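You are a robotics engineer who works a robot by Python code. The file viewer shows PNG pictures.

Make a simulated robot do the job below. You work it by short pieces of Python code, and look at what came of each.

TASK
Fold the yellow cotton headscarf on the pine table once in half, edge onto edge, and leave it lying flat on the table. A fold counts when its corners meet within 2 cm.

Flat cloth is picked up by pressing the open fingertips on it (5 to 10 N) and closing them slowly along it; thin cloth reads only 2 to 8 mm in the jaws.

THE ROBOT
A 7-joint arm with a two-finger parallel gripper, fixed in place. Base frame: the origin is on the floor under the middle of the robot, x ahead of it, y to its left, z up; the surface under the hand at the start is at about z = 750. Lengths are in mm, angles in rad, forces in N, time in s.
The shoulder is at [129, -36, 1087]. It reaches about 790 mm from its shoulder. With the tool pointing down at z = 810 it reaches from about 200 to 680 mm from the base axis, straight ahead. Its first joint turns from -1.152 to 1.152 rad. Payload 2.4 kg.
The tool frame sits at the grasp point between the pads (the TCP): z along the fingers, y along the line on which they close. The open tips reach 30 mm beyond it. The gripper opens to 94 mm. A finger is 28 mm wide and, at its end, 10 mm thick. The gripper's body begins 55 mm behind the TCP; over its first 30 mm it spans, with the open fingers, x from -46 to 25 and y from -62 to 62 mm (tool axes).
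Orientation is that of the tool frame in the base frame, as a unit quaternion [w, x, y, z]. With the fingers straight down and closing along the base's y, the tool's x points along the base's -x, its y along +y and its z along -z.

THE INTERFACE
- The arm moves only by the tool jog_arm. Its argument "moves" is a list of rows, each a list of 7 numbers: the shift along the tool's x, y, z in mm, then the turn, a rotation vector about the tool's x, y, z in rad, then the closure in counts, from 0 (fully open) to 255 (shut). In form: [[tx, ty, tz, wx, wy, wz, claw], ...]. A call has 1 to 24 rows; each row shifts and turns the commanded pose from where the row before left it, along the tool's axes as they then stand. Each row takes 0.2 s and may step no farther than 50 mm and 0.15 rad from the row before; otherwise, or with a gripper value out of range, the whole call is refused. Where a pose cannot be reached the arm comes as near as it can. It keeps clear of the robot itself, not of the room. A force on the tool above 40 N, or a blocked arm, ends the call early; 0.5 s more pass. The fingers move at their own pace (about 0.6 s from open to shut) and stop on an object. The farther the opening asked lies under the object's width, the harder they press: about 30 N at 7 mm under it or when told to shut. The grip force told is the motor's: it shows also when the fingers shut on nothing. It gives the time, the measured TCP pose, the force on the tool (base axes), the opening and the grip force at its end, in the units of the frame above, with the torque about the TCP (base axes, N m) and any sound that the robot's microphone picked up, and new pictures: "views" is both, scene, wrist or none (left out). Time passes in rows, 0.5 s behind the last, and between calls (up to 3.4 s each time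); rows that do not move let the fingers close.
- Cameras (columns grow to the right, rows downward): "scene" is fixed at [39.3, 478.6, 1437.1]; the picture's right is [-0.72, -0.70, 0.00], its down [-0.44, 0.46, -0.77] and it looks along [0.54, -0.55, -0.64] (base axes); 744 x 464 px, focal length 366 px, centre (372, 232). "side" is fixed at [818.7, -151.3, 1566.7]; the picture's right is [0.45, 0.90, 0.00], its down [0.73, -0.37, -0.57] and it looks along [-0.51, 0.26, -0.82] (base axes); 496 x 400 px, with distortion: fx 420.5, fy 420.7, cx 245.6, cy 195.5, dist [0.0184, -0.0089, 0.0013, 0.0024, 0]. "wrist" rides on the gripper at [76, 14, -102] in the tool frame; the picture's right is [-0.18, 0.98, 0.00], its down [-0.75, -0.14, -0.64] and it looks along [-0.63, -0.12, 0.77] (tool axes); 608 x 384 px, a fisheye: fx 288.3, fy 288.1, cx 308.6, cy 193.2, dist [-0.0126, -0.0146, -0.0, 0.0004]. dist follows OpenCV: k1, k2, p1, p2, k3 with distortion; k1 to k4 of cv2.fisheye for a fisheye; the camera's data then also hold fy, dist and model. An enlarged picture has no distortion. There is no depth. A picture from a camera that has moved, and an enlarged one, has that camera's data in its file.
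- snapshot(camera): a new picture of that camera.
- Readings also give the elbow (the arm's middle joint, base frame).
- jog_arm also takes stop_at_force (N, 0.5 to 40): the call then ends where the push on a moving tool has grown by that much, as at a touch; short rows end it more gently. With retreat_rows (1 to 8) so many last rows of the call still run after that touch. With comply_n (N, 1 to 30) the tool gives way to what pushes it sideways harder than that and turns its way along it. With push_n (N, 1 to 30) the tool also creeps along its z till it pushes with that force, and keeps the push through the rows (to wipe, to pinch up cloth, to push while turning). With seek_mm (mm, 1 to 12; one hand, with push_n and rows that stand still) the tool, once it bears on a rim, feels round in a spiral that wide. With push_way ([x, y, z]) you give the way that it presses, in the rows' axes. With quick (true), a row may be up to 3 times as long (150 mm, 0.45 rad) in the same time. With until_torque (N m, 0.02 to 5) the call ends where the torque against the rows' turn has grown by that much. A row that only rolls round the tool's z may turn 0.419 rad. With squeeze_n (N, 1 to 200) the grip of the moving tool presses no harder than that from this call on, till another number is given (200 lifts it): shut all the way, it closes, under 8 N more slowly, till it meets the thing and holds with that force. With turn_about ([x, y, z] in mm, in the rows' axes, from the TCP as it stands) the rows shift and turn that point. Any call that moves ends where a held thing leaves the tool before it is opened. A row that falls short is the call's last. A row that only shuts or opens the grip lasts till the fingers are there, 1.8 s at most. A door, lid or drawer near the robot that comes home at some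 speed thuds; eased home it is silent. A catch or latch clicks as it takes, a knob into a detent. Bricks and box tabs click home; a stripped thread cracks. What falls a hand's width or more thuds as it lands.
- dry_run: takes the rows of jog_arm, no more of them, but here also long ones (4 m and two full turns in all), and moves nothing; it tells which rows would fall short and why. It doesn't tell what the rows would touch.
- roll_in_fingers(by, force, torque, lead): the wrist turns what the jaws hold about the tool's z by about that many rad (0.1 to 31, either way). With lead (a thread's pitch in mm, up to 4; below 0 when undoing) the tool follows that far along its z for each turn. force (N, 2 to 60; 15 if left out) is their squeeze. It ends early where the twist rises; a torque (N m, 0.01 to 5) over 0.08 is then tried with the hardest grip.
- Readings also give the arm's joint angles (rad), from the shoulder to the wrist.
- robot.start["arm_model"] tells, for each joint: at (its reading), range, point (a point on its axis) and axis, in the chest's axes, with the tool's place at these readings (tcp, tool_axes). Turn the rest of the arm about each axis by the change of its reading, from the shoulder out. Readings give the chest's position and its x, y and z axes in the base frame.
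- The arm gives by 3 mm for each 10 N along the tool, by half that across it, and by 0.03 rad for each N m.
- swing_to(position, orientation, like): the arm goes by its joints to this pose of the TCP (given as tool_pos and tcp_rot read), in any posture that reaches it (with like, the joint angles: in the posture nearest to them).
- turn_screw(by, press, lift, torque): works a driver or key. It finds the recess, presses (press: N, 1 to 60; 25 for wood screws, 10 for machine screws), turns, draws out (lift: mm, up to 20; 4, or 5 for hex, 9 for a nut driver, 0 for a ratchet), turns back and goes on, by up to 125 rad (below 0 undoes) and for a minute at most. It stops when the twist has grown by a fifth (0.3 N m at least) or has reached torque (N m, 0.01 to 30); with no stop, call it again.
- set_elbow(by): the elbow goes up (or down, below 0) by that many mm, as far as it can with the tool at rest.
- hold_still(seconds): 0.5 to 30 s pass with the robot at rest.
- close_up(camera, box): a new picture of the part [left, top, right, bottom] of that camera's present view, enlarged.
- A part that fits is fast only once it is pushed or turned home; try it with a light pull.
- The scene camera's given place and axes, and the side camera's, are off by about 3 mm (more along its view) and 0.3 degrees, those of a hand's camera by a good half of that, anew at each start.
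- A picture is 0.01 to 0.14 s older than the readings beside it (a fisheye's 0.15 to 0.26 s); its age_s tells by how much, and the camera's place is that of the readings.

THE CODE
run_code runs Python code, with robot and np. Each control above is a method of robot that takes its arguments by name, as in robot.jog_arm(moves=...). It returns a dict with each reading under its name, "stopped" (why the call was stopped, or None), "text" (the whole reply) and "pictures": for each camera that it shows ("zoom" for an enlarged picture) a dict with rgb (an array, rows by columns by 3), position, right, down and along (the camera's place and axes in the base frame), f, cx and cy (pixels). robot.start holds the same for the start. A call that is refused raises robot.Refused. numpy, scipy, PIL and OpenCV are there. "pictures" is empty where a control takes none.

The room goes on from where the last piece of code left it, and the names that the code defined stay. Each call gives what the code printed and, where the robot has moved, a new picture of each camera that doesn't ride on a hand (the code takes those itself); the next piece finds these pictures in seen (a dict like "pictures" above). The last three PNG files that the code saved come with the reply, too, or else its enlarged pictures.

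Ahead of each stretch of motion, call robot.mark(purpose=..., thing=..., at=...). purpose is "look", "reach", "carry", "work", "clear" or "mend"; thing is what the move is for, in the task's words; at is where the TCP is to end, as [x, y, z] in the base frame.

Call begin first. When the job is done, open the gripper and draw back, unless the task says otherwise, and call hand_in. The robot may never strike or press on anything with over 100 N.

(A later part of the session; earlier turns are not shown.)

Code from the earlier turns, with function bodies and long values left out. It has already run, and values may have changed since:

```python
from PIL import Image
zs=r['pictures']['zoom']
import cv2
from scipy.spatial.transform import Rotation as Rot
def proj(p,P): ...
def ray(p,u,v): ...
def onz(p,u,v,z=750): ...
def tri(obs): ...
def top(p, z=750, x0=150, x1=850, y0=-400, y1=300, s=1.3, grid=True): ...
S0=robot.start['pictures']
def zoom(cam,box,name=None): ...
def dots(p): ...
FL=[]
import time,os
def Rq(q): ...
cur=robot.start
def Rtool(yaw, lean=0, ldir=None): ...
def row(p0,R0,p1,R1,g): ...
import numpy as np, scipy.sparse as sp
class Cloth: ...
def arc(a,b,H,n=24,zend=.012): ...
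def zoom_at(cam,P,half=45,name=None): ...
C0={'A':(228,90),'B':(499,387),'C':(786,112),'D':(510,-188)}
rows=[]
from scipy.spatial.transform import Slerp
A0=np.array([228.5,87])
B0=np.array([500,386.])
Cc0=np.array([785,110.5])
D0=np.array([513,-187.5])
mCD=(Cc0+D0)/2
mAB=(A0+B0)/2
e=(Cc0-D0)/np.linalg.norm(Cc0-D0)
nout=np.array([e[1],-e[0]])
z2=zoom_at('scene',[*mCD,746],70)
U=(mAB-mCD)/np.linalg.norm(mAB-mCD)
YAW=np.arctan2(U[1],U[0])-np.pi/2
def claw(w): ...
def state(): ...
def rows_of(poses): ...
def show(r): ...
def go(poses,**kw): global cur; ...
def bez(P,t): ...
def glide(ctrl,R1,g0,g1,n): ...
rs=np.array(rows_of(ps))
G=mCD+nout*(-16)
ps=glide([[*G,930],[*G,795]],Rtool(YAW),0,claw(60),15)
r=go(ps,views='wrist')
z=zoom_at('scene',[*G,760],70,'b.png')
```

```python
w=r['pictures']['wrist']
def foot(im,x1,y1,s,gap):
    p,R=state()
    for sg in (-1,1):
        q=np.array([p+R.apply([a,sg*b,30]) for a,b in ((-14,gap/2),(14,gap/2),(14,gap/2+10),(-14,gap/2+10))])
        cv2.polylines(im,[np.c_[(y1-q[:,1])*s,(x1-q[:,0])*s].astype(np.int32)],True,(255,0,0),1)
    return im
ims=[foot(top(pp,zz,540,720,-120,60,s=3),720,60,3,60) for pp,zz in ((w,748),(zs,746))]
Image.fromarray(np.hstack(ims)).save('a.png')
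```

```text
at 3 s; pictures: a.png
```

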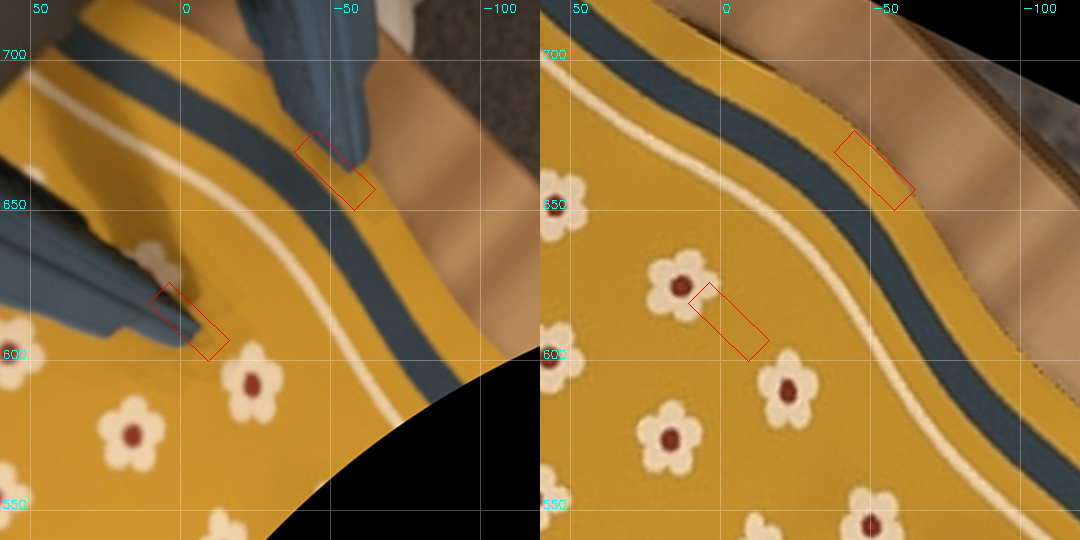

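```python
g=claw(60)
cur=robot.jog_arm(moves=[[0,0,4,0,0,0,g]]*2+[[0,0,2.5,0,0,0,g]]*6,stop_at_force=3);show(cur)
if cur['stopped']:
    robot.mark(purpose='work',thing='pinch up the yellow headscarf',at=[float(v) for v in cur['tool_pos']])
    mv=[[0,0,0,0,0,0,g]]*3+[[0,0,0,0,0,0,float(v)] for v in np.linspace(g,255,14)[1:]]+[[0,0,0,0,0,0,255]]*2
    cur=robot.jog_arm(moves=mv,push_n=7,views='wrist');show(cur);print(cur['text'])
    Image.fromarray(cur['pictures']['wrist']['rgb']).save('w.png')
    z=zoom_at('side',[*G,760],110,'a.png');z=zoom_at('scene',[*G,760],90,'b.png')
```

```text
{'stopped': "stopped in row 6: the force on the tool changed by as much as was asked; the commanded pose now lies on the row's line, as far along as the tool got", 'time': 5.1, 'tool_pos': [638.6, -27.3, 782.1], 'tcp_rot': [-0.001, -0.391, 0.92, 0.001], 'ft_force': [0.9, -0.3, 1.6], 'grip_width': 60.0, 'grip_force': 0.0, 'joint angles': [0.339, -0.374, 1.431, 0.848, 0.002, 0.866, -0.77]}
{'stopped': None, 'time': 10.7, 'tool_pos': [639.1, -27.2, 781.8], 'tcp_rot': [-0.002, -0.39, 0.921, 0.0], 'ft_force': [-1.6, 0.4, 8.0], 'grip_width': 7.3, 'grip_force': 15.6, 'joint angles': [0.335, -0.37, 1.429, 0.85, 0.0, 0.866, -0.766]}
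time: 10.7
tool_pos: [639.1, -27.2, 781.8]
tcp_rot: [-0.002, -0.39, 0.921, 0.0]
ft_force: [-1.6, 0.4, 8.0]
mean force: [-0.55, -0.12, 7.05]
wrist_torque: [-0.06, 0.06, -0.05]
grip_width: 7.3
grip_force: 15.6
joint angles: [0.335, -0.37, 1.429, 0.85, 0.0, 0.866, -0.766]
elbow: [418.6, -34.6, 1133.4]
joints allow a turn about the tool's z of: [3.84, -2.269]
chest position: [-0.2, 0.7, 1119.8]
chest axes: [[1.0, 0.0, 0.0001], [0.0, 1.0, 0.0], [-0.0001, 0.0, 1.0]]
at 11 s; pictures: scene, side, w.png, a.png, b.png
```

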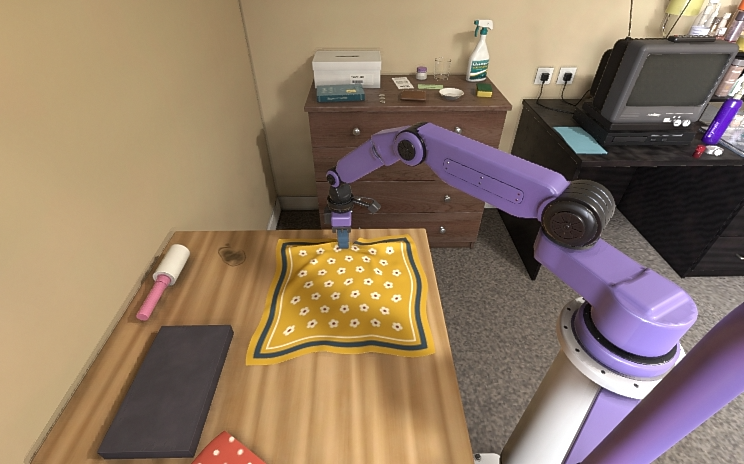

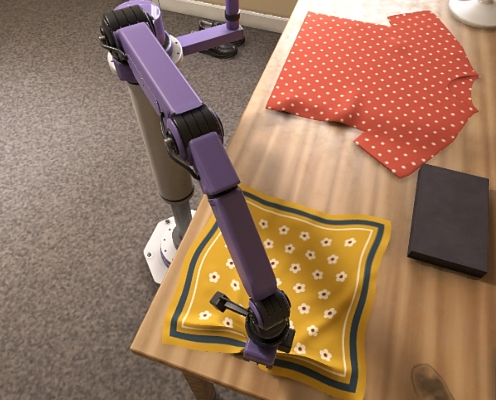

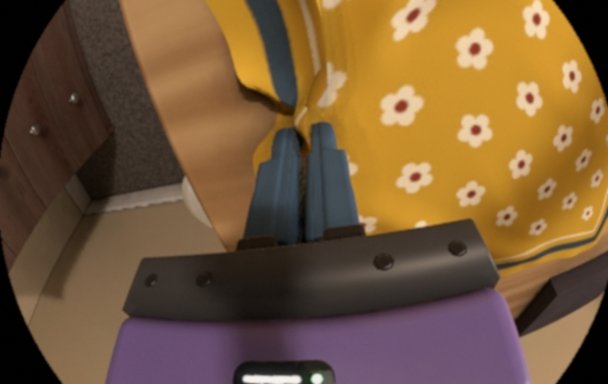

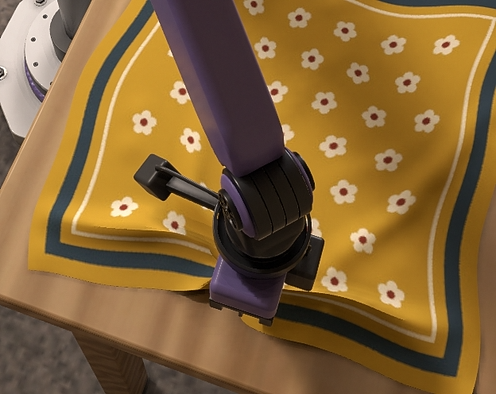

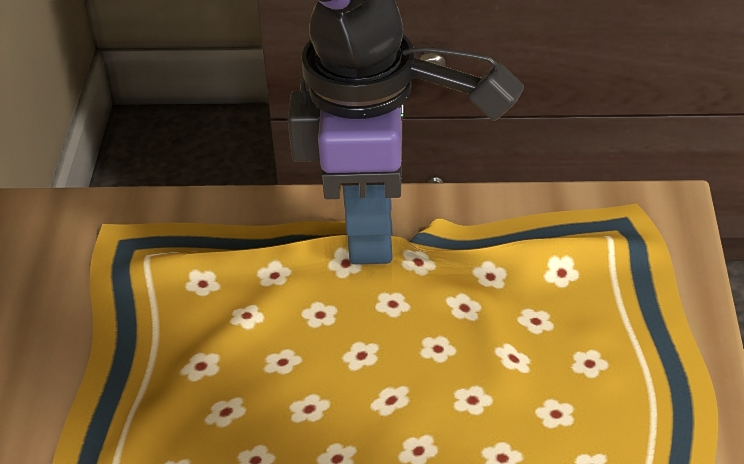

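```python
def tip():
    p,R=state();return p+R.apply([0,0,30])
def pose_tip(t,lean,yaw=None):
    yaw=YAW if yaw is None else yaw
    R=Rtool(yaw,lean,yaw-np.pi/2);return np.array(t,float)-R.apply([0,0,30]),R
T0=tip();print(T0)
for cam in ('side','scene'):
    pass
Image.fromarray(np.hstack([top(seen[c],746,180,830,-230,420,s=1) for c in ('side','scene')])).save('t0.png')
SP=345;HH=105
def arcpt(ph):
    u=SP*(1-np.cos(ph))/2
    return np.r_[T0[:2]+U*u,T0[2]+HH*np.sin(ph)]
def leanof(ph): return 0.7*(1-np.cos(min(ph*1.25,np.pi)))/2
phs=np.radians(55)*(1-np.cos(np.pi*np.arange(1,11)/10))/2
ps=[(*pose_tip(arcpt(p),leanof(p)),255) for p in phs]
robot.mark(purpose='work',thing='fold the yellow headscarf',at=[float(v) for v in ps[-1][0]])
r=go(ps,views='wrist');Image.fromarray(r['pictures']['wrist']['rgb']).save('w.png')
zs1=zoom('side',[140,160,420,400],'a.png');zc1=zoom('scene',[220,200,470,380],'b.png')
```

```text
[638.98951812 -27.24678386 751.80023992]
{'stopped': None, 'time': 13.0, 'tool_pos': [579.8, 29.5, 863.6], 'tcp_rot': [0.046, -0.388, 0.915, -0.1], 'ft_force': [0.3, -1.6, -0.1], 'grip_width': 2.1, 'grip_force': 30.1, 'joint angles': [0.387, -0.639, 0.986, 1.525, -0.363, 0.538, -0.246]}
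at 13 s; pictures: scene, side, w.png, a.png, b.png
```

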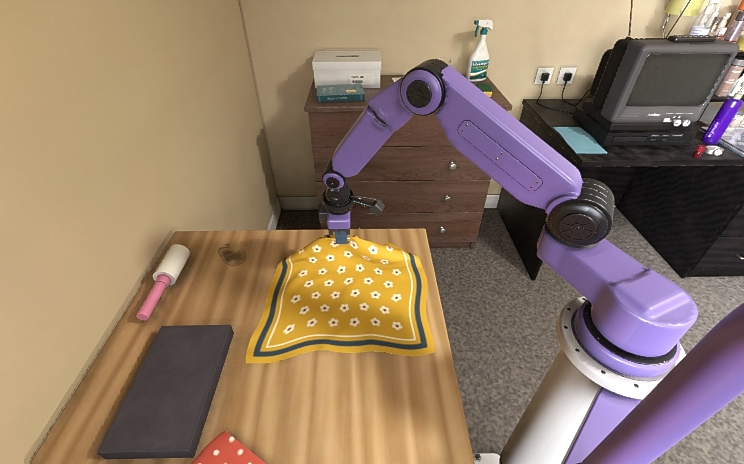

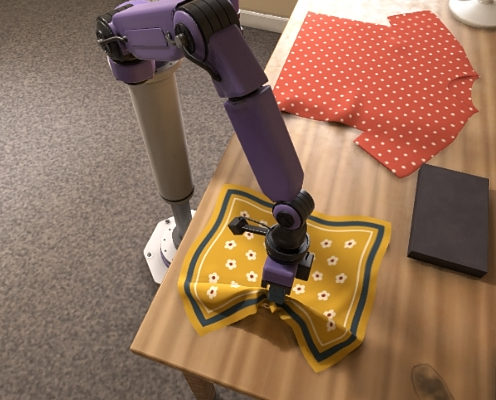

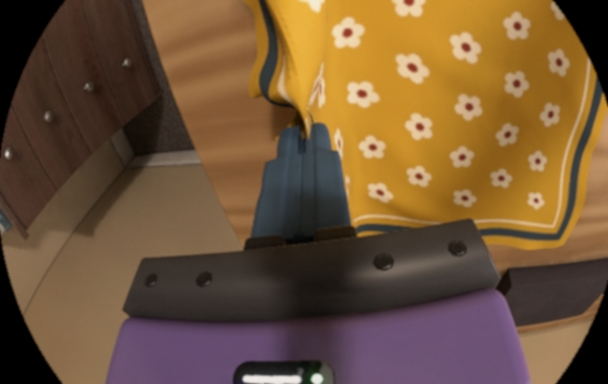

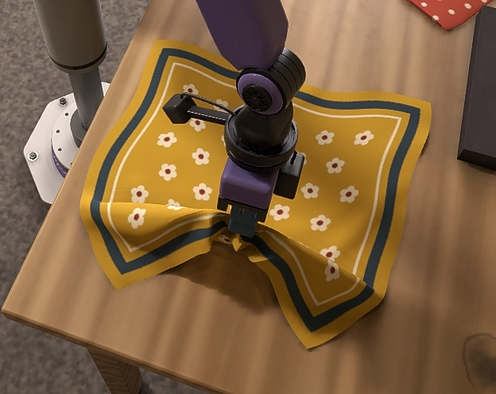

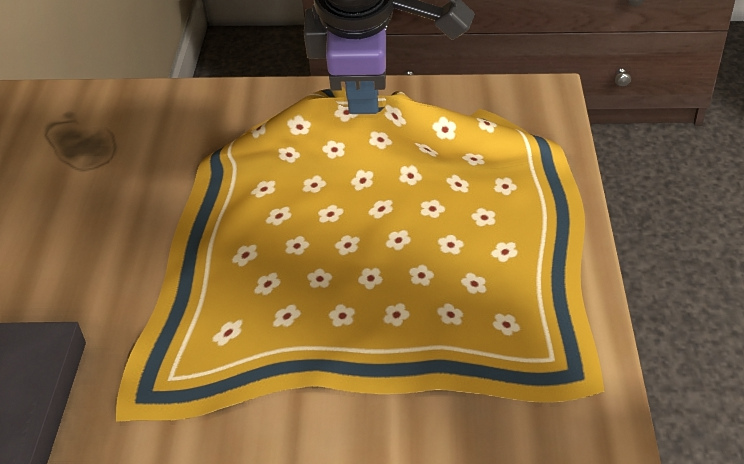

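```python
a=zoom('side',[170,260,290,356],'a.png');b=zoom('side',[260,280,380,376],'b.png')
print(onz(zs1,310,348,748),onz(zs1,118,289,748),tip())
Image.fromarray(top(zs1,746,180,830,-230,420,s=1.4)).save('c.png')
```

```text
[716.59903475  46.55809512 748.        ] [ 561.09526935 -119.46372945  748.        ] [584.65395821  25.08037174 834.32704361]
at 13 s; pictures: a.png, b.png, c.png
```

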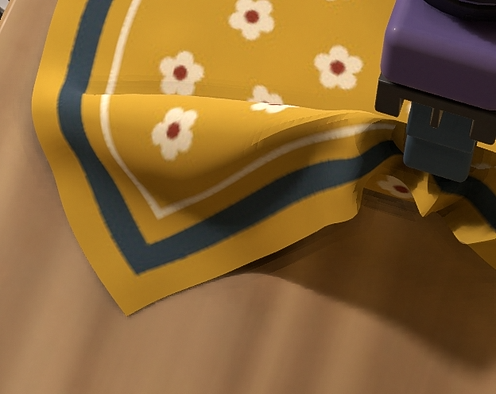

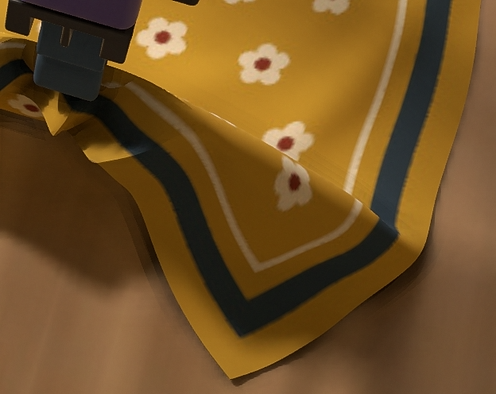

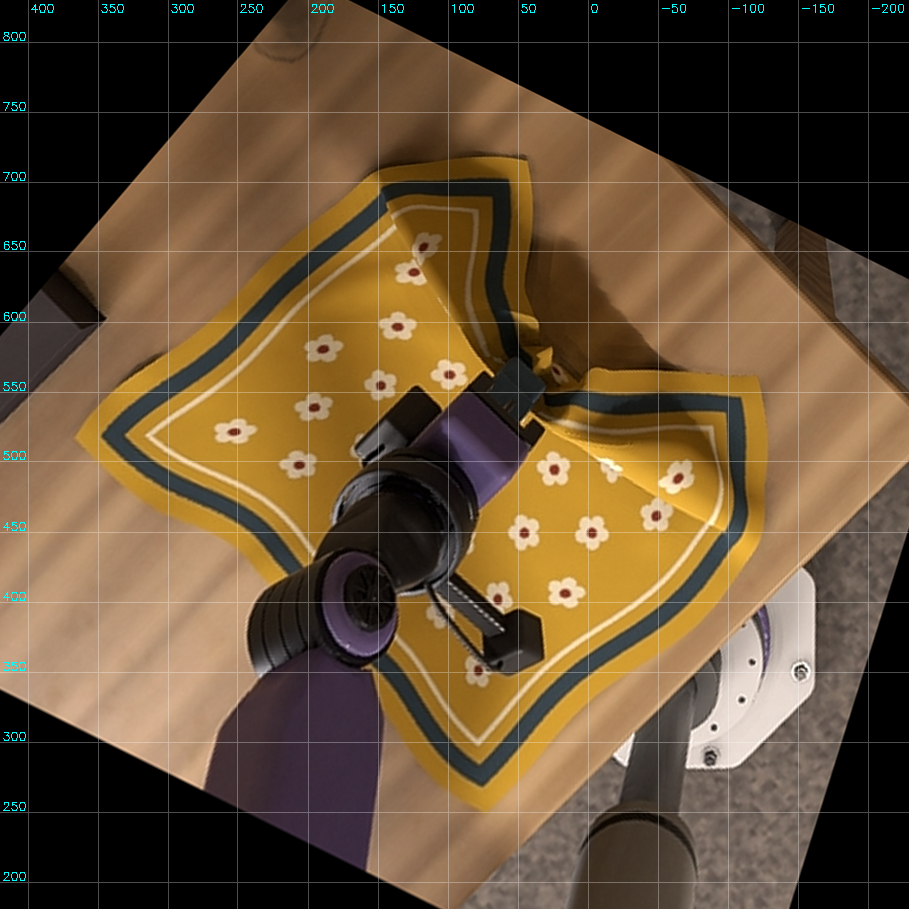

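```python
import shutil,importlib.util
print([ (c,shutil.which(c)) for c in ('gcc','cc','clang')],[(m,importlib.util.find_spec(m) is not None) for m in ('numba','matplotlib')])
zsA=zs1;zcA=zc1
E=np.array([U[1],-U[0]])
O=(mCD).copy()
def loc(P): P=np.atleast_2d(P); return np.c_[(P[:,:2]-O)@U,(P[:,:2]-O)@E].round(1)
print('C',loc(onz(zs1,310,348,748)),'D',loc(onz(zs1,118,289,748)),'tip',loc(tip()),'A',loc(onz(zs1,161,39,746)),'B',loc(onz(zs1,431,101,746)))
print(loc(np.array([A0,B0,Cc0,D0])),loc(T0))
# outline of the flat scarf at the start
im=top(zs,746,180,830,-230,420,s=2,grid=False).astype(float)
m=((im[...,2]/(im[...,0]+1)<.38)&(im[...,0]>100)&(im[...,1]/(im[...,0]+1)>.6)).astype(np.uint8)
cn=max(cv2.findContours(m,cv2.RETR_EXTERNAL,cv2.CHAIN_APPROX_NONE)[0],key=cv2.contourArea)[:,0]
OUT=loc(np.c_[830-cn[:,1]/2,420-cn[:,0]/2]);print(len(OUT),cv2.contourArea(cn)/4)
print(loc(np.array(FL)))
```

```text
[('gcc', None), ('cc', None), ('clang', None)] [('numba', False), ('matplotlib', False)]
C [[ 10.5 108.1]] D [[   7.  -119.3]] tip [[90.5  1. ]] A [[ 367.6 -190.3]] B [[378.9 200.9]]
[[ 389.7 -201.8]
 [ 402.1  201.8]
 [   5.7  201.7]
 [  -5.7 -201.7]] [[15.   1.1]]
2695 161205.375
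[[ 320.9 -127.4]
 [ 308.5  -78.5]
 [ 307.2  -29.3]
 [ 274.9 -102.1]
 [ 306.9   20.4]
 [ 305.2   71.1]
 [ 320.6  122.2]
 [ 238.3 -133.9]
 [ 263.5  -52.7]
 [ 265.8   -4.5]
 [ 227.7  -82. ]
 [ 264.7   43.9]
 [ 268.3   92.5]
 [ 193.9 -117.1]
 [ 220.4  -30.7]
 [ 225.1   19.2]
 [ 224.    68.6]
 [ 180.6  -65.4]
 [ 152.7 -142.1]
 [ 233.8  117.3]
 [ 179.1  -13.6]
 [ 147.8  -93.4]
 [ 184.2   38. ]
 [ 185.    89.6]
 [ 135.4  -43.8]
 [ 111.  -110.7]
 [ 139.8    6.4]
 [ 143.8   57.1]
 [ 100.5  -61.9]
 [ 148.3  108.6]
 [  66.2 -132.6]
 [  93.2  -13.3]
 [  66.8  -81.1]
 [ 104.4   83.7]
 [  54.3  -30.5]
 [  53.5   19.7]
 [  66.2  117.3]]
at 13 s; pictures: none, as the robot has not moved
```

```python
cor=loc(np.array([D0,Cc0,B0,A0]))
idx=[int(np.argmin(np.linalg.norm(OUT-c,axis=1))) for c in cor];print(idx)
def seg(i,j,others):
    N=len(OUT);f=[(i+k)%N for k in range((j-i)%N+1)]
    if any(o in f for o in others): f=[(i-k)%N for k in range((i-j)%N+1)]
    return OUT[f]
def edge(a,b):
    S=seg(idx[a],idx[b],[idx[k] for k in range(4) if k not in(a,b)]);d=cor[b]-cor[a];L=np.linalg.norm(d);d/=L;nn=np.array([-d[1],d[0]])
    t=(S-cor[a])@d/L;o=(S-cor[a])@nn;Bs=np.sin(np.pi*np.outer(t,range(1,8)));c=np.linalg.lstsq(Bs,o,rcond=None)[0]
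    tt=np.linspace(0,1,101);return cor[a]+np.outer(tt*L,d)+np.outer(np.sin(np.pi*np.outer(tt,range(1,8)))@c,nn)
np.savez('edges.npz',DC=edge(0,1),AB=edge(3,2),DA=edge(0,3),CB=edge(1,2))
src=open('mycloth.py').read()
src=src.replace("muc=.5,selfc=True):","muc=.5,selfc=True,warp=1.,pat=0,damp=2.):\n        s.damp=damp")
src=src.replace("s.x=np.c_[I.ravel()*h,J.ravel()*h,np.zeros(n*n)];","s.x=rest(n,warp);s.diag=None;")
src=src.replace("if (i+j)%2==0 else","if ((i+j)%2==0 if pat==0 else pat==1) else")
src=src.replace("np.where(s.l0>h*1.2,shear,1.)","np.where((e[:,0]//n!=e[:,1]//n)&(e[:,0]%n!=e[:,1]%n),shear,1.)")
src=src.replace("-3*v","-s.damp*v").replace("(p[...,:2]+.08)/.56","(p[...,:2]+[.08,.28])/.56").replace("s.th=.005","s.th=.004")
src+='''
def rest(n,warp):
    Z=np.load('edges.npz');t=np.linspace(0,1,n);f=lambda k:np.c_[[np.interp(t,np.linspace(0,1,101),Z[k][:,c]) for c in (0,1)]].T
    DC,AB,DA,CB=f('DC'),f('AB'),f('DA'),f('CB');a=t[:,None,None];b=t[None,:,None]
    bil=(1-a)*((1-b)*DC[0]+b*DC[-1])+a*((1-b)*AB[0]+b*AB[-1])
    P=(1-a)*DC[None]+a*AB[None]+(1-b)*DA[:,None]+b*CB[:,None]-bil
    P=bil+warp*(P-bil);return np.c_[P.reshape(-1,2)/1e3,np.zeros(n*n)]
def hold(c,path,T,end=.15):
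    # path(s)->(tip,R); c.off in the hand's axes
    N=int(T/c.dt);K=max(int(T/.02),2);ks=np.linspace(0,1,K+1);W=[]
    for k in ks:
        p,R=path(k);W.append(p+c.off@R.T)
    W=np.array(W)
    for i in range(N):
        q=(i+1)/N*K;j=min(int(q),K-1);c.step(W[j]+(W[j+1]-W[j])*(q-j))
    for i in range(int(end/c.dt)):c.step(W[-1])
def Ry(a): return np.array([[np.cos(a),0,np.sin(a)],[0,1,0],[-np.sin(a),0,np.cos(a)]])
def ease(s): return (1-np.cos(np.pi*s))/2
def first(c):
    n=c.n;cols=[n//2] if n%2 else [n//2-1,n//2];m=int(round(.066/c.h))
    c.pin=[i*n+j for i in range(m+1) for j in cols];x0=c.x[c.pin].copy();ii=np.repeat(np.arange(m+1),len(cols))
    cen=x0.mean(0);cen[0]=x0[-1,0]-.028;ln=(x0[-1,0]-x0[0,0])/m
    N=2000
    for k in range(N):
        a=ease((k+1)/N)*1.45;sg=np.sign((m-1)/2-np.arange(m));du=np.where(sg==0,ln*(1-.5*a/1.45),ln*np.cos(a));dz=sg*ln*np.sin(a)
        u=np.r_[0,np.cumsum(du)];zz=np.r_[0,np.cumsum(dz)];u=u-u[-1]+x0[-1,0]-.026*ease((k+1)/N)
        t=x0.copy();t[:,0]=u[ii]+(x0[:,0]-np.repeat(x0[:,0].reshape(m+1,-1).mean(1),len(cols)));t[:,2]=zz[ii];c.step(t)
    c.t0=t.mean(0);c.t0[2]=0;c.off=t-c.t0
    def path(s):
        ph=np.radians(55)*ease(s);return c.t0+[.345*(1-np.cos(ph))/2,0,.103*np.sin(ph)],Ry(.7*(1-np.cos(ph*1.25))/2)
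    hold(c,path,2.,.3);c.p,_=path(1);c.lean=.224
'''
open('mycloth2.py','w').write(src);exec(src)
import multiprocessing as mp,copy,pickle
def job(kw):
    c=Cloth(**kw);first(c);return c
def pmap(f,L):
    import threading
    out=[None]*len(L);pids=[]
    for w in range(2):
        pid=os.fork()
        if pid==0:
            try: pickle.dump([(i,f(L[i])) for i in range(w,len(L),2)],open(f'o{w}.pk','wb'))
            except BaseException as ex:
                import traceback;pickle.dump(traceback.format_exc(),open(f'o{w}.pk','wb'))
            os._exit(0)
        pids.append(pid)
    for w,pid in enumerate(pids):
        os.waitpid(pid,0);res=pickle.load(open(f'o{w}.pk','rb'))
        if isinstance(res,str): raise Exception(res)
        for i,v in res:out[i]=v
    return out
def job(kw):
    c=Cloth(**kw);first(c);return c.__dict__
def mk(d):
    c=Cloth.__new__(Cloth);c.__dict__=copy.deepcopy(d);return c
t=time.time()
KW=[dict(n=n,Lb=Lb,shear=sh) for n in (14,20) for sh in (1,.02) for Lb in (.008,.014,.022,.032)]
RES=pmap(job,KW);print(time.time()-t)
ims=[]
for kw,d in zip(KW,RES):
    c=mk(d);print(kw,(c.x[[c.n-1,0]]*1e3).round(),(c.p*1e3).round());ims.append(c.draw(250))
Image.fromarray(np.vstack([np.hstack(ims[i:i+4]) for i in range(0,16,4)])).save('s.png')
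```

```text
[1979, 2694, 658, 1331]
46.230833530426025
{'n': 14, 'Lb': 0.008, 'shear': 1} [[ 14. 134.   0.]
 [ 72. -97.   0.]] [81. -3. 84.]
{'n': 14, 'Lb': 0.014, 'shear': 1} [[  9. 135.   0.]
 [ 65. -99.   0.]] [81. -3. 84.]
{'n': 14, 'Lb': 0.022, 'shear': 1} [[   8.  139.    0.]
 [  27. -109.    0.]] [81. -3. 84.]
{'n': 14, 'Lb': 0.032, 'shear': 1} [[   0.  134.    0.]
 [  25. -113.    0.]] [81. -3. 84.]
{'n': 14, 'Lb': 0.008, 'shear': 0.02} [[  15.  132.    0.]
 [  22. -133.    0.]] [81. -3. 84.]
{'n': 14, 'Lb': 0.014, 'shear': 0.02} [[  12.  135.    0.]
 [  18. -137.    0.]] [81. -3. 84.]
{'n': 14, 'Lb': 0.022, 'shear': 0.02} [[  12.  129.    0.]
 [  19. -128.    0.]] [81. -3. 84.]
{'n': 14, 'Lb': 0.032, 'shear': 0.02} [[   7.  143.    0.]
 [   8. -141.    0.]] [81. -3. 84.]
{'n': 20, 'Lb': 0.008, 'shear': 1} [[  -4.  120.    0.]
 [   2. -126.    0.]] [78. -3. 84.]
{'n': 20, 'Lb': 0.014, 'shear': 1} [[   3.  124.    0.]
 [   2. -125.    0.]] [78. -3. 84.]
{'n': 20, 'Lb': 0.022, 'shear': 1} [[  -3.  132.    0.]
 [   7. -122.    0.]] [78. -3. 84.]
{'n': 20, 'Lb': 0.032, 'shear': 1} [[  -4.  136.    0.]
 [   1. -137.    0.]] [78. -3. 84.]
{'n': 20, 'Lb': 0.008, 'shear': 0.02} [[  12.  135.    0.]
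 [  13. -133.    0.]] [78. -3. 84.]
{'n': 20, 'Lb': 0.014, 'shear': 0.02} [[  12.  135.    0.]
 [  13. -135.    0.]] [78. -3. 84.]
{'n': 20, 'Lb': 0.022, 'shear': 0.02} [[   8.  145.    0.]
 [   8. -143.    0.]] [78. -3. 84.]
{'n': 20, 'Lb': 0.032, 'shear': 0.02} [[   6.  150.    0.]
 [   5. -150.    0.]] [78. -3. 84.]
at 13 s; pictures: s.png
```

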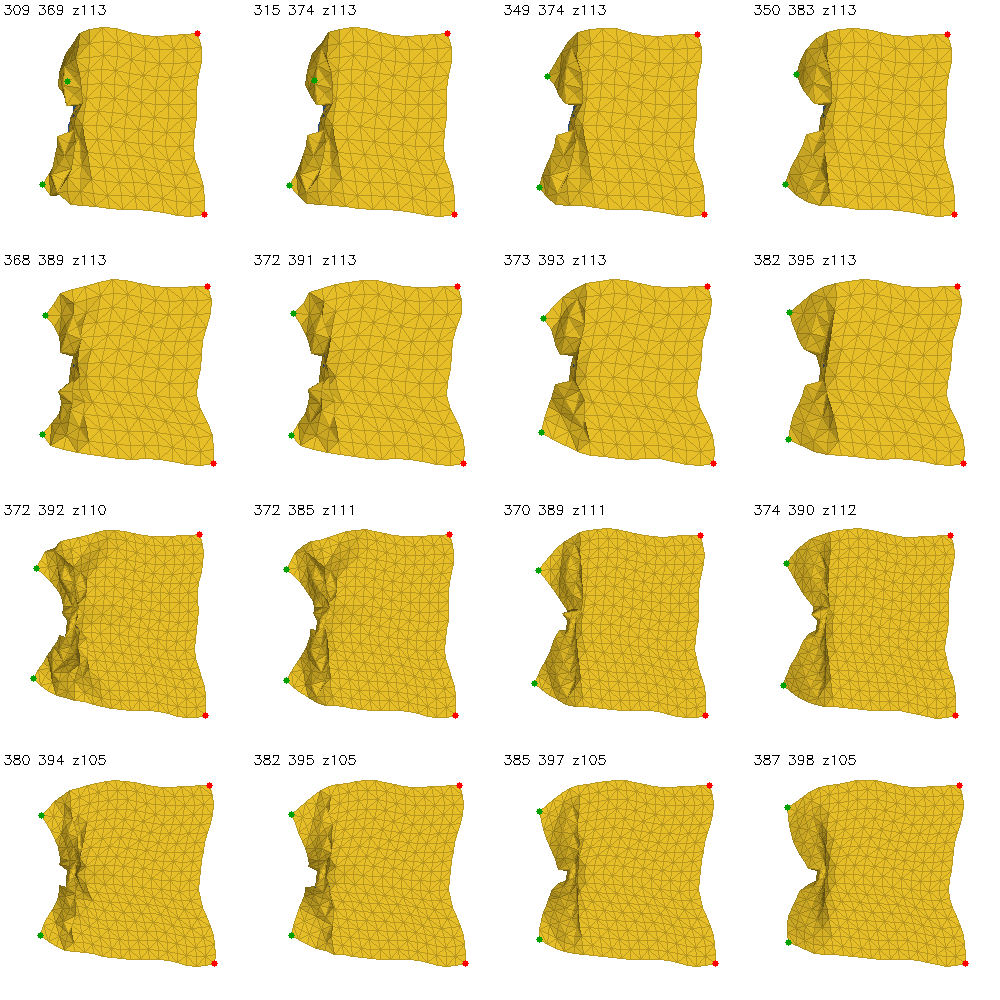

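```python
t=time.time()
KW2=[dict(n=n,Lb=Lb,shear=1) for n in (14,20) for Lb in (.022,.032,.045)]
RES2=pmap(job,KW2)
def contin(c,ctrl,T,lean=.7,uend=None):
    p0=c.p.copy();l0=c.lean;ue=c.x[-c.n:,0][[0,-1]].mean()-.046 if uend is None else uend
    P=[p0]+[np.array([p0[0]+(ue-p0[0])*a,p0[1],z]) for a,z in ctrl]
    hold(c,lambda s:(bez(P,ease(s)),Ry(l0+(lean-l0)*ease(s))),T,.2);c.p=P[-1];c.lean=lean
PATHS={'mid':([(.3,.13),(.95,.11),(1,.012)],2.),'low':([(.2,.04),(.7,.04),(1,.012)],2.),'high':([(.1,.2),(.95,.16),(1,.012)],2.),'quick':([(.3,.13),(.95,.11),(1,.012)],.6)}
def job2(a):
    c=mk(RES2[a[0]]);contin(c,*PATHS[a[1]]);return c.__dict__
L=[(i,k) for i in range(6) for k in PATHS];R2=pmap(job2,L);print(time.time()-t)
ims=[mk(d).draw(220) for d in R2]
Image.fromarray(np.vstack([np.hstack([mk(RES2[i]).draw(220)]+ims[4*i:4*i+4]) for i in range(6)])).save('s.png')
```

```text
48.77186608314514
at 13 s; pictures: s.png
```

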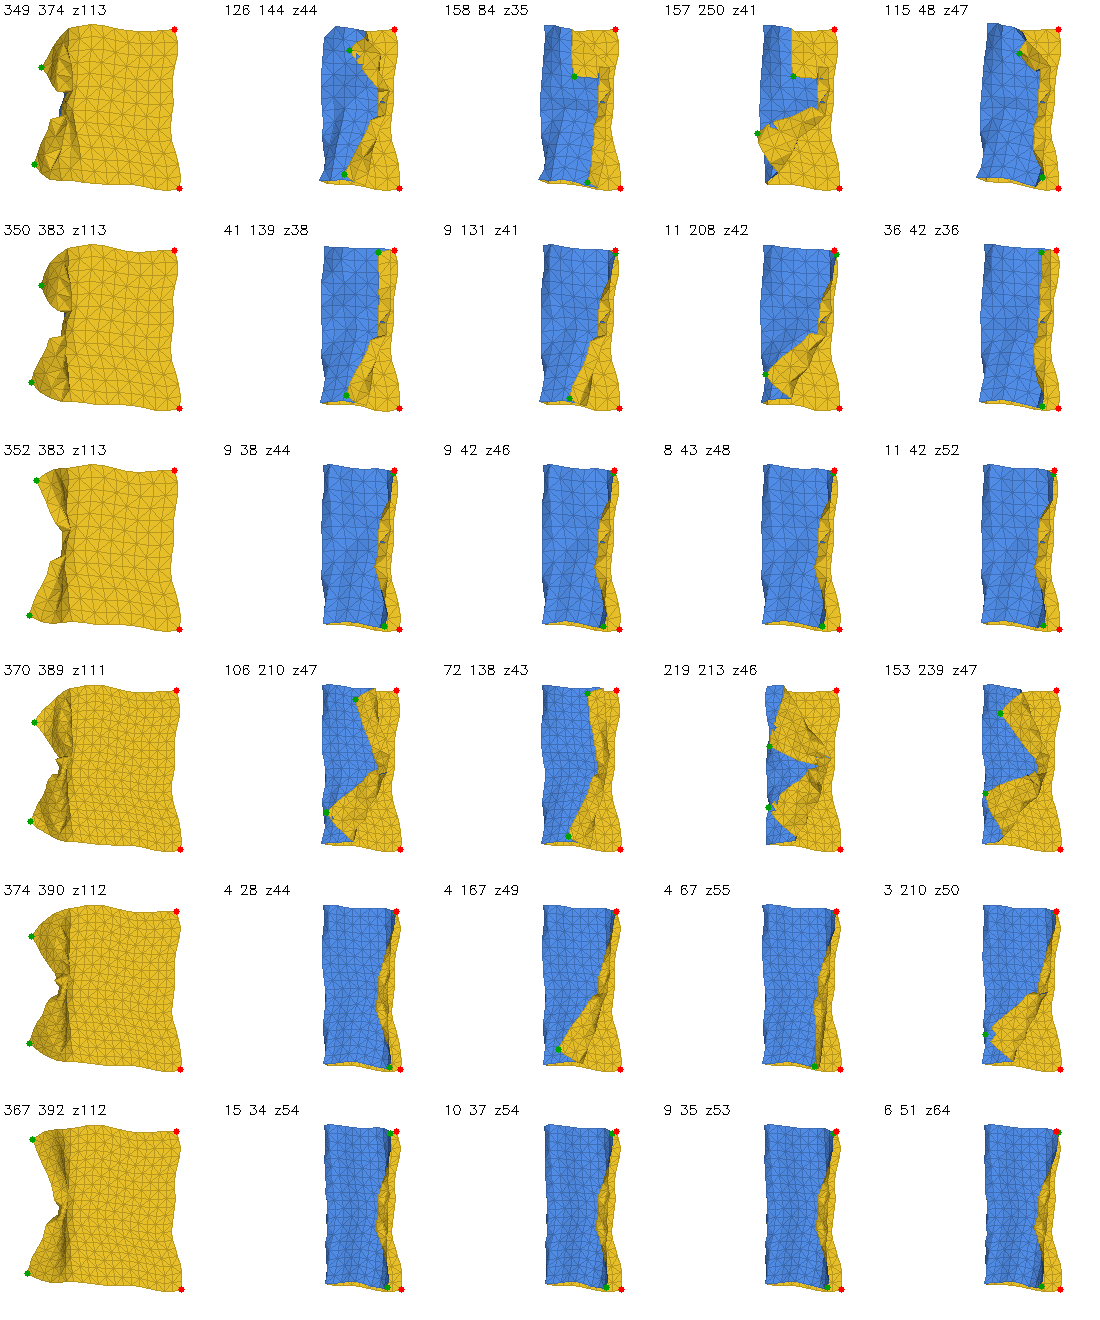

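```python
FLl=loc(np.array(FL))
# add the two flowers hidden at the start
extra=loc(np.array([onz(zs,287,291,746)[:2].tolist()+[0]]));print(extra)
obs_sc={(53.5,19.7):(345,113),(54.3,-30.5):(394,115),(66.8,-81.1):(444,128),(66.2,-132.6):(487,124),(66.2,117.3):(259,131),tuple(extra[0]):(299,125),
(104.4,83.7):(289,154),(93.2,-13.3):(379,140),(100.5,-61.9):(427,149),(111,-110.7):(473,159),
(148.3,108.6):(263,189),(143.8,57.1):(314,184),(139.8,6.4):(362,180),(135.4,-43.8):(410,175),(147.8,-93.4):(458,183),(152.7,-142.1):(505,186),
(185,89.6):(279,215),(179.1,-13.6):(381,208),(193.9,-117.1):(484,217),(320.6,122.2):(228,332),(320.9,-127.4):(506,324)}
obs_si={(66.2,117.3):(332,270),(66.2,-132.6):(138,217),(66.8,-81.1):(175,208),(111,-110.7):(140,193),(148.3,108.6):(349,193),(104.4,83.7):(320,223),(5.7,201.7):(310,348),(-5.7,-201.7):(118,289)}
def l2b(P): P=np.atleast_2d(P);return np.c_[O+P[:,:1]*U+P[:,1:2]*E,P[:,2]+746.5]
def mat(c,Ms):
    out=[];X=c.X[:,:2]*1e3;T=c.T
    for m in Ms:
        a,b,d=X[T[:,0]],X[T[:,1]],X[T[:,2]];cr=lambda p,q:p[:,0]*q[:,1]-p[:,1]*q[:,0]
        w=np.c_[cr(b-m,d-m),cr(d-m,a-m),cr(a-m,b-m)]/cr(b-a,d-a)[:,None];t=np.argmax(w.min(1));out.append(w[t]@c.x[T[t]]*1e3)
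    return np.array(out)
def score(c):
    e1=proj(zcA,l2b(mat(c,np.array(list(obs_sc)))))-np.array(list(obs_sc.values()))
    e2=proj(zsA,l2b(mat(c,np.array(list(obs_si)))))-np.array(list(obs_si.values()))
    return np.sqrt((e1**2).sum(1).mean()).round(1),np.sqrt((e2**2).sum(1).mean()).round(1)
for kw,d in list(zip(KW,RES))+list(zip(KW2,RES2)): print(kw,score(mk(d)))
for k in obs_si:
    if k in obs_sc:
        X,er=tri([(zsA,*obs_si[k]),(zcA,*obs_sc[k])]);print(k,loc(X),round(X[2]-746),np.round(er,1))
TEX=top(zs,746,180,830,-230,420,s=2,grid=False)
def render(c,p):
    H,W=p['rgb'].shape[:2];im=np.full((H,W,3),(190,150,110),np.uint8);P=l2b(c.x*1e3);uv=proj(p,P);dep=(P-p['position'])@p['along']
    Q=l2b(c.X*1e3);tx=np.c_[(420-Q[:,1])*2,(830-Q[:,0])*2];T=c.T
    nn=np.cross(P[T[:,1]]-P[T[:,0]],P[T[:,2]]-P[T[:,0]]);nn/=np.linalg.norm(nn,axis=1)[:,None]
    for t in np.argsort(-dep[T].mean(1)):
        q=uv[T[t]];x0,y0=np.floor(q.min(0)).astype(int);x1,y1=np.ceil(q.max(0)).astype(int)+1
        if x0<0 or y0<0 or x1>W or y1>H: continue
        M=cv2.getAffineTransform(np.float32(q-[x0,y0]),np.float32(tx[T[t]]));pt=cv2.warpAffine(TEX,M,(x1-x0,y1-y0),flags=cv2.WARP_INVERSE_MAP|cv2.INTER_LINEAR)
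        m=np.zeros((y1-y0,x1-x0),np.uint8);cv2.fillConvexPoly(m,np.round((q-[x0,y0])*16).astype(np.int32),1,8,4)
        im[y0:y1,x0:x1][m>0]=(pt*(.6+.4*abs(nn[t,2])))[m>0]
    return im
sel=[RES[9],RES2[3],RES2[4],RES2[1],RES[6]]
ims=[zsA['rgb']]+[render(mk(d),zsA) for d in sel]
Image.fromarray(np.vstack([np.hstack([i[20:380,60:450] for i in ims[k:k+3]]) for k in (0,3)])).save('s.png')
```

```text
[[64.8 69.6]]
{'n': 14, 'Lb': 0.008, 'shear': 1} (np.float64(4.6), np.float64(37.0))
{'n': 14, 'Lb': 0.014, 'shear': 1} (np.float64(4.5), np.float64(35.9))
{'n': 14, 'Lb': 0.022, 'shear': 1} (np.float64(4.7), np.float64(32.2))
{'n': 14, 'Lb': 0.032, 'shear': 1} (np.float64(4.1), np.float64(32.9))
{'n': 14, 'Lb': 0.008, 'shear': 0.02} (np.float64(12.1), np.float64(26.6))
{'n': 14, 'Lb': 0.014, 'shear': 0.02} (np.float64(12.0), np.float64(27.0))
{'n': 14, 'Lb': 0.022, 'shear': 0.02} (np.float64(11.5), np.float64(25.4))
{'n': 14, 'Lb': 0.032, 'shear': 0.02} (np.float64(10.1), np.float64(28.0))
{'n': 20, 'Lb': 0.008, 'shear': 1} (np.float64(5.9), np.float64(30.7))
{'n': 20, 'Lb': 0.014, 'shear': 1} (np.float64(4.1), np.float64(30.4))
{'n': 20, 'Lb': 0.022, 'shear': 1} (np.float64(4.1), np.float64(30.8))
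{'n': 20, 'Lb': 0.032, 'shear': 1} (np.float64(4.4), np.float64(32.2))
{'n': 20, 'Lb': 0.008, 'shear': 0.02} (np.float64(16.1), np.float64(29.2))
{'n': 20, 'Lb': 0.014, 'shear': 0.02} (np.float64(16.7), np.float64(27.5))
{'n': 20, 'Lb': 0.022, 'shear': 0.02} (np.float64(14.1), np.float64(29.0))
{'n': 20, 'Lb': 0.032, 'shear': 0.02} (np.float64(13.1), np.float64(31.4))
{'n': 14, 'Lb': 0.022, 'shear': 1} (np.float64(4.7), np.float64(32.2))
{'n': 14, 'Lb': 0.032, 'shear': 1} (np.float64(4.1), np.float64(32.9))
{'n': 14, 'Lb': 0.045, 'shear': 1} (np.float64(5.6), np.float64(46.7))
{'n': 20, 'Lb': 0.022, 'shear': 1} (np.float64(4.1), np.float64(30.8))
{'n': 20, 'Lb': 0.032, 'shear': 1} (np.float64(4.4), np.float64(32.2))
{'n': 20, 'Lb': 0.045, 'shear': 1} (np.float64(5.3), np.float64(44.1))
(66.2, 117.3) [[ 87.4 110.1]] 47 [0.5 0.5]
(66.2, -132.6) [[  81.8 -120.4]] 45 [1.5 1.5]
(66.8, -81.1) [[100.4 -78. ]] 58 [0.9 0.9]
(111, -110.7) [[ 116.3 -117.5]] 32 [12. 12.]
(148.3, 108.6) [[178.7 102.7]] 58 [8.5 8.5]
(104.4, 83.7) [[132.5  80.2]] 57 [5.9 5.9]
at 13 s; pictures: s.png
```

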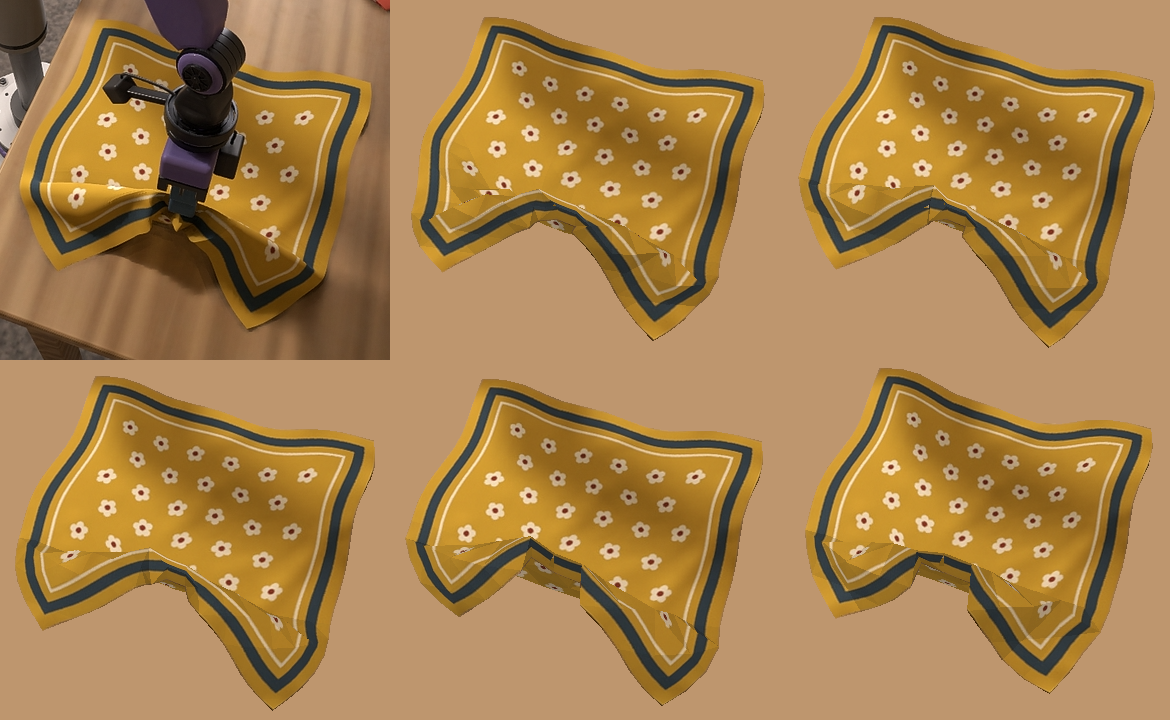

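```python
t=time.time()
KW3=[dict(n=20,Lb=.022,pat=0,muc=.5),dict(n=20,Lb=.026,pat=1,muc=.7,mu=.7),dict(n=17,Lb=.022,pat=2,muc=.4,mu=.5),dict(n=22,Lb=.025,pat=0,muc=.4,mu=.4),dict(n=18,Lb=.018,pat=1,muc=.3,mu=.4),dict(n=18,Lb=.027,pat=0,muc=.8,mu=.8)]
RES3=pmap(job,KW3)
for kw,d in zip(KW3,RES3):
    c=mk(d);print(kw,score(c),(c.x[[c.n-1,0],:2]*1e3).round().tolist())
def errs(c):
    n=c.n;return [int(1e3*np.linalg.norm((c.x[0]-c.x[n*(n-1)])[:2])),int(1e3*np.linalg.norm((c.x[n-1]-c.x[-1])[:2]))]
from scipy.interpolate import PchipInterpolator as PI
def contin2(c,z1,z2,lm,T,du=0,rel=True):
    p0=c.p.copy();l0=c.lean;ue=c.x[-c.n:,0][[0,-1]].mean()-.04+du
    fz=PI([0,.33,.7,1],[p0[2],z1,z2,.012]);fl=PI([0,.3,.7,1],[l0,lm,lm,min(lm,.75)])
    hold(c,lambda s:(np.array([p0[0]+(ue-p0[0])*ease(s),p0[1],fz(ease(s))]),Ry(float(fl(ease(s))))),T,.15)
    if rel:c.rest(.4)
def job3(a):
    c=mk(RES3[a[0]]);contin2(c,*a[1]);return c.__dict__
PP=[(z1,z2,lm,2.) for z1,z2 in ((.04,.04),(.08,.07),(.12,.1)) for lm in (.2,.8,1.5)]
L=[(i,p) for p in PP for i in range(6)];R3=pmap(job3,L);print(time.time()-t)
for k,p in enumerate(PP):print(p,[errs(mk(d)) for d in R3[6*k:6*k+6]])
Image.fromarray(np.vstack([np.hstack([mk(R3[6*k+i]).draw(220)[:,80:] for k in range(len(PP))]) for i in range(6)])).save('s.png')
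```

```text
{'n': 20, 'Lb': 0.022, 'pat': 0, 'muc': 0.5} (np.float64(4.1), np.float64(30.8)) [[-3.0, 132.0], [7.0, -122.0]]
{'n': 20, 'Lb': 0.026, 'pat': 1, 'muc': 0.7, 'mu': 0.7} (np.float64(5.0), np.float64(31.0)) [[2.0, 129.0], [-2.0, -141.0]]
{'n': 17, 'Lb': 0.022, 'pat': 2, 'muc': 0.4, 'mu': 0.5} (np.float64(4.6), np.float64(28.4)) [[4.0, 132.0], [21.0, -110.0]]
{'n': 22, 'Lb': 0.025, 'pat': 0, 'muc': 0.4, 'mu': 0.4} (np.float64(4.1), np.float64(34.2)) [[-2.0, 133.0], [-7.0, -136.0]]
{'n': 18, 'Lb': 0.018, 'pat': 1, 'muc': 0.3, 'mu': 0.4} (np.float64(8.0), np.float64(26.7)) [[8.0, 94.0], [0.0, -127.0]]
{'n': 18, 'Lb': 0.027, 'pat': 0, 'muc': 0.8, 'mu': 0.8} (np.float64(4.6), np.float64(28.5)) [[9.0, 123.0], [15.0, -130.0]]
180.53718328475952
(0.04, 0.04, 0.2, 2.0) [[62, 130], [63, 90], [143, 142], [12, 17], [124, 266], [65, 84]]
(0.04, 0.04, 0.8, 2.0) [[64, 132], [13, 82], [74, 91], [11, 17], [128, 258], [67, 92]]
(0.04, 0.04, 1.5, 2.0) [[64, 129], [18, 13], [177, 90], [11, 18], [65, 210], [67, 88]]
(0.08, 0.07, 0.2, 2.0) [[161, 129], [62, 90], [119, 140], [13, 17], [167, 256], [65, 84]]
(0.08, 0.07, 0.8, 2.0) [[142, 134], [18, 12], [73, 88], [12, 19], [139, 253], [67, 87]]
(0.08, 0.07, 1.5, 2.0) [[65, 130], [18, 12], [180, 88], [11, 18], [133, 188], [24, 43]]
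(0.12, 0.1, 0.2, 2.0) [[203, 206], [62, 90], [220, 230], [17, 12], [171, 258], [63, 83]]
(0.12, 0.1, 0.8, 2.0) [[129, 87], [80, 12], [136, 89], [13, 19], [124, 249], [111, 84]]
(0.12, 0.1, 1.5, 2.0) [[170, 181], [18, 13], [74, 171], [11, 15], [66, 108], [24, 1]]
at 13 s; pictures: s.png
```

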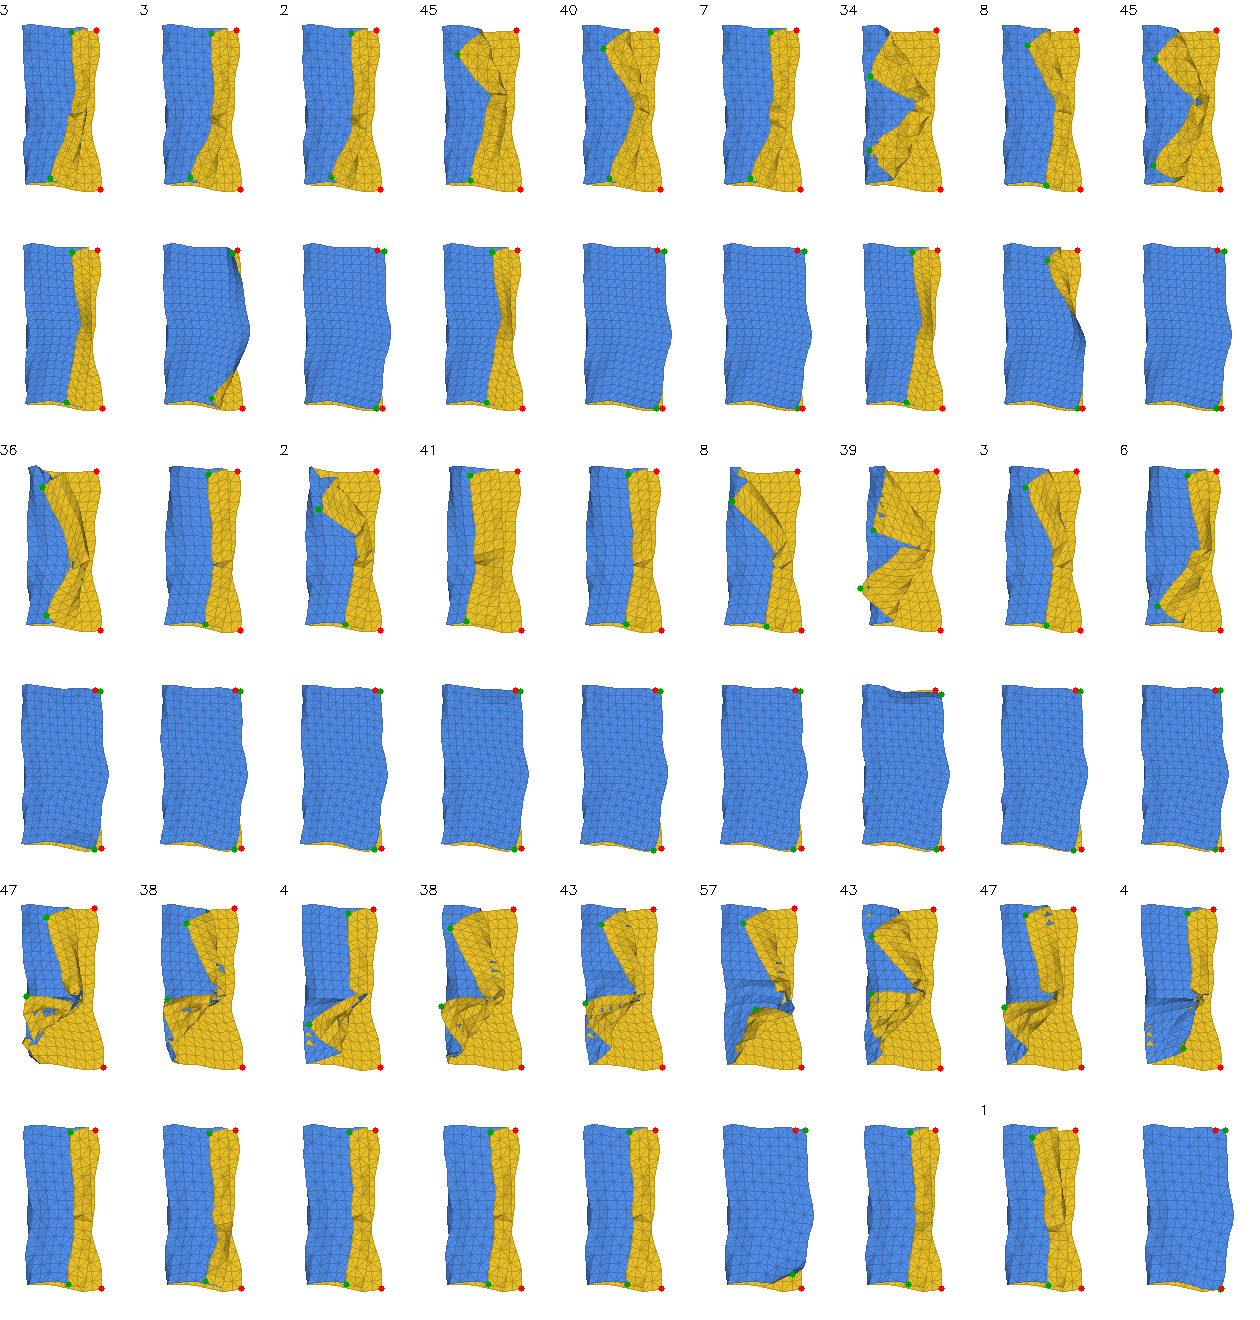

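```python
def Rz(a): return np.array([[np.cos(a),-np.sin(a),0],[np.sin(a),np.cos(a),0],[0,0,1]])
def pinch(c,vid,d,gap=.045,marg=.012):
    # d: direction from the corner into the cloth
    d=np.r_[d[:2]/np.linalg.norm(d[:2]),0];l=np.array([-d[1],d[0],0]);cen=c.x[vid]+d*(marg+gap/2);cen[2]=0
    s=(c.x-cen)@d;w=(c.x-cen)@l;near=np.linalg.norm(c.X-c.X[vid],axis=1)<gap+marg+.02
    c.pin=np.nonzero(near&(abs(w)<=max(.015,.55*c.h))&(abs(s)<gap/2+.011))[0];s=s[c.pin];w=w[c.pin];z0=c.x[c.pin,2].copy()
    for k in range(1500):
        a=ease((k+1)/1500)*1.47;si=np.minimum(abs(s),gap/2);t=cen+np.outer(np.sign(s)*(si*np.cos(a)+abs(s)-si),d)+np.outer(w,l);t[:,2]=(gap/2-si)*np.sin(a)+z0*(1-a/1.47);c.step(t)
    c.p=cen;c.off=t-cen;c.hd=np.arctan2(d[1],d[0]);c.reach=marg+gap
def carryc(c,tv,H,hd1,lean=.75,T=2.2,side=0,ov=(0,0)):
    p0=c.p;d1=np.array([np.cos(hd1),np.sin(hd1),0]);p1=c.x[tv]-d1*(c.reach-.006)+[*ov,0];p1[2]=.012
    P=[p0,p0+(p1-p0)*.1+[0,0,H*1.33],p1+(p0-p1)*.15+[0,side,H*1.2],p1];h0=c.hd
    hold(c,lambda s:(bez(P,ease(s)),Rz(h0+(hd1-h0)*ease(s))@Ry(lean*ease(min(1,s*1.3)))@Rz(-h0)),T,.1);c.rest(.4)
def cdir(c,vid):
    n=c.n;nb=n+1 if vid==0 else 2*n-2
    return c.x[nb]-c.x[vid]
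def job4(a):
    c=Cloth(**KW3[a[0]]);n=c.n;H=a[1]
    pinch(c,n-1,cdir(c,n-1));carryc(c,n*n-1,H,np.pi/4);d1=copy.deepcopy(c.__dict__)
    pinch(c,0,cdir(c,0));carryc(c,n*(n-1),H*.8,-np.pi/4);return d1,c.__dict__
t=time.time();PP=[.06,.11,.16];L=[(i,p) for p in PP for i in range(6)];R4=pmap(job4,L);print(time.time()-t)
for k,p in enumerate(PP):print(p,[(errs(mk(d[0])),errs(mk(d[1]))) for d in R4[6*k:6*k+6]])
Image.fromarray(np.vstack([np.hstack([mk(R4[6*k+i][j]).draw(210) for k in range(len(PP)) for j in (0,1)]) for i in range(6)])).save('s.png')
```

```text
131.66616034507751
0.06 [([330, 87], [50, 152]), ([3, 20], [17, 22]), ([372, 80], [33, 23]), ([345, 98], [30, 130]), ([166, 175], [37, 107]), ([375, 27], [30, 161])]
0.11 [([351, 84], [11, 148]), ([352, 108], [35, 163]), ([379, 58], [56, 23]), ([358, 63], [70, 129]), ([233, 202], [58, 165]), ([377, 29], [89, 252])]
0.16 [([335, 68], [11, 169]), ([365, 46], [21, 214]), ([374, 22], [47, 144]), ([92, 85], [81, 71]), ([204, 204], [70, 147]), ([356, 39], [84, 137])]
at 13 s; pictures: s.png
```

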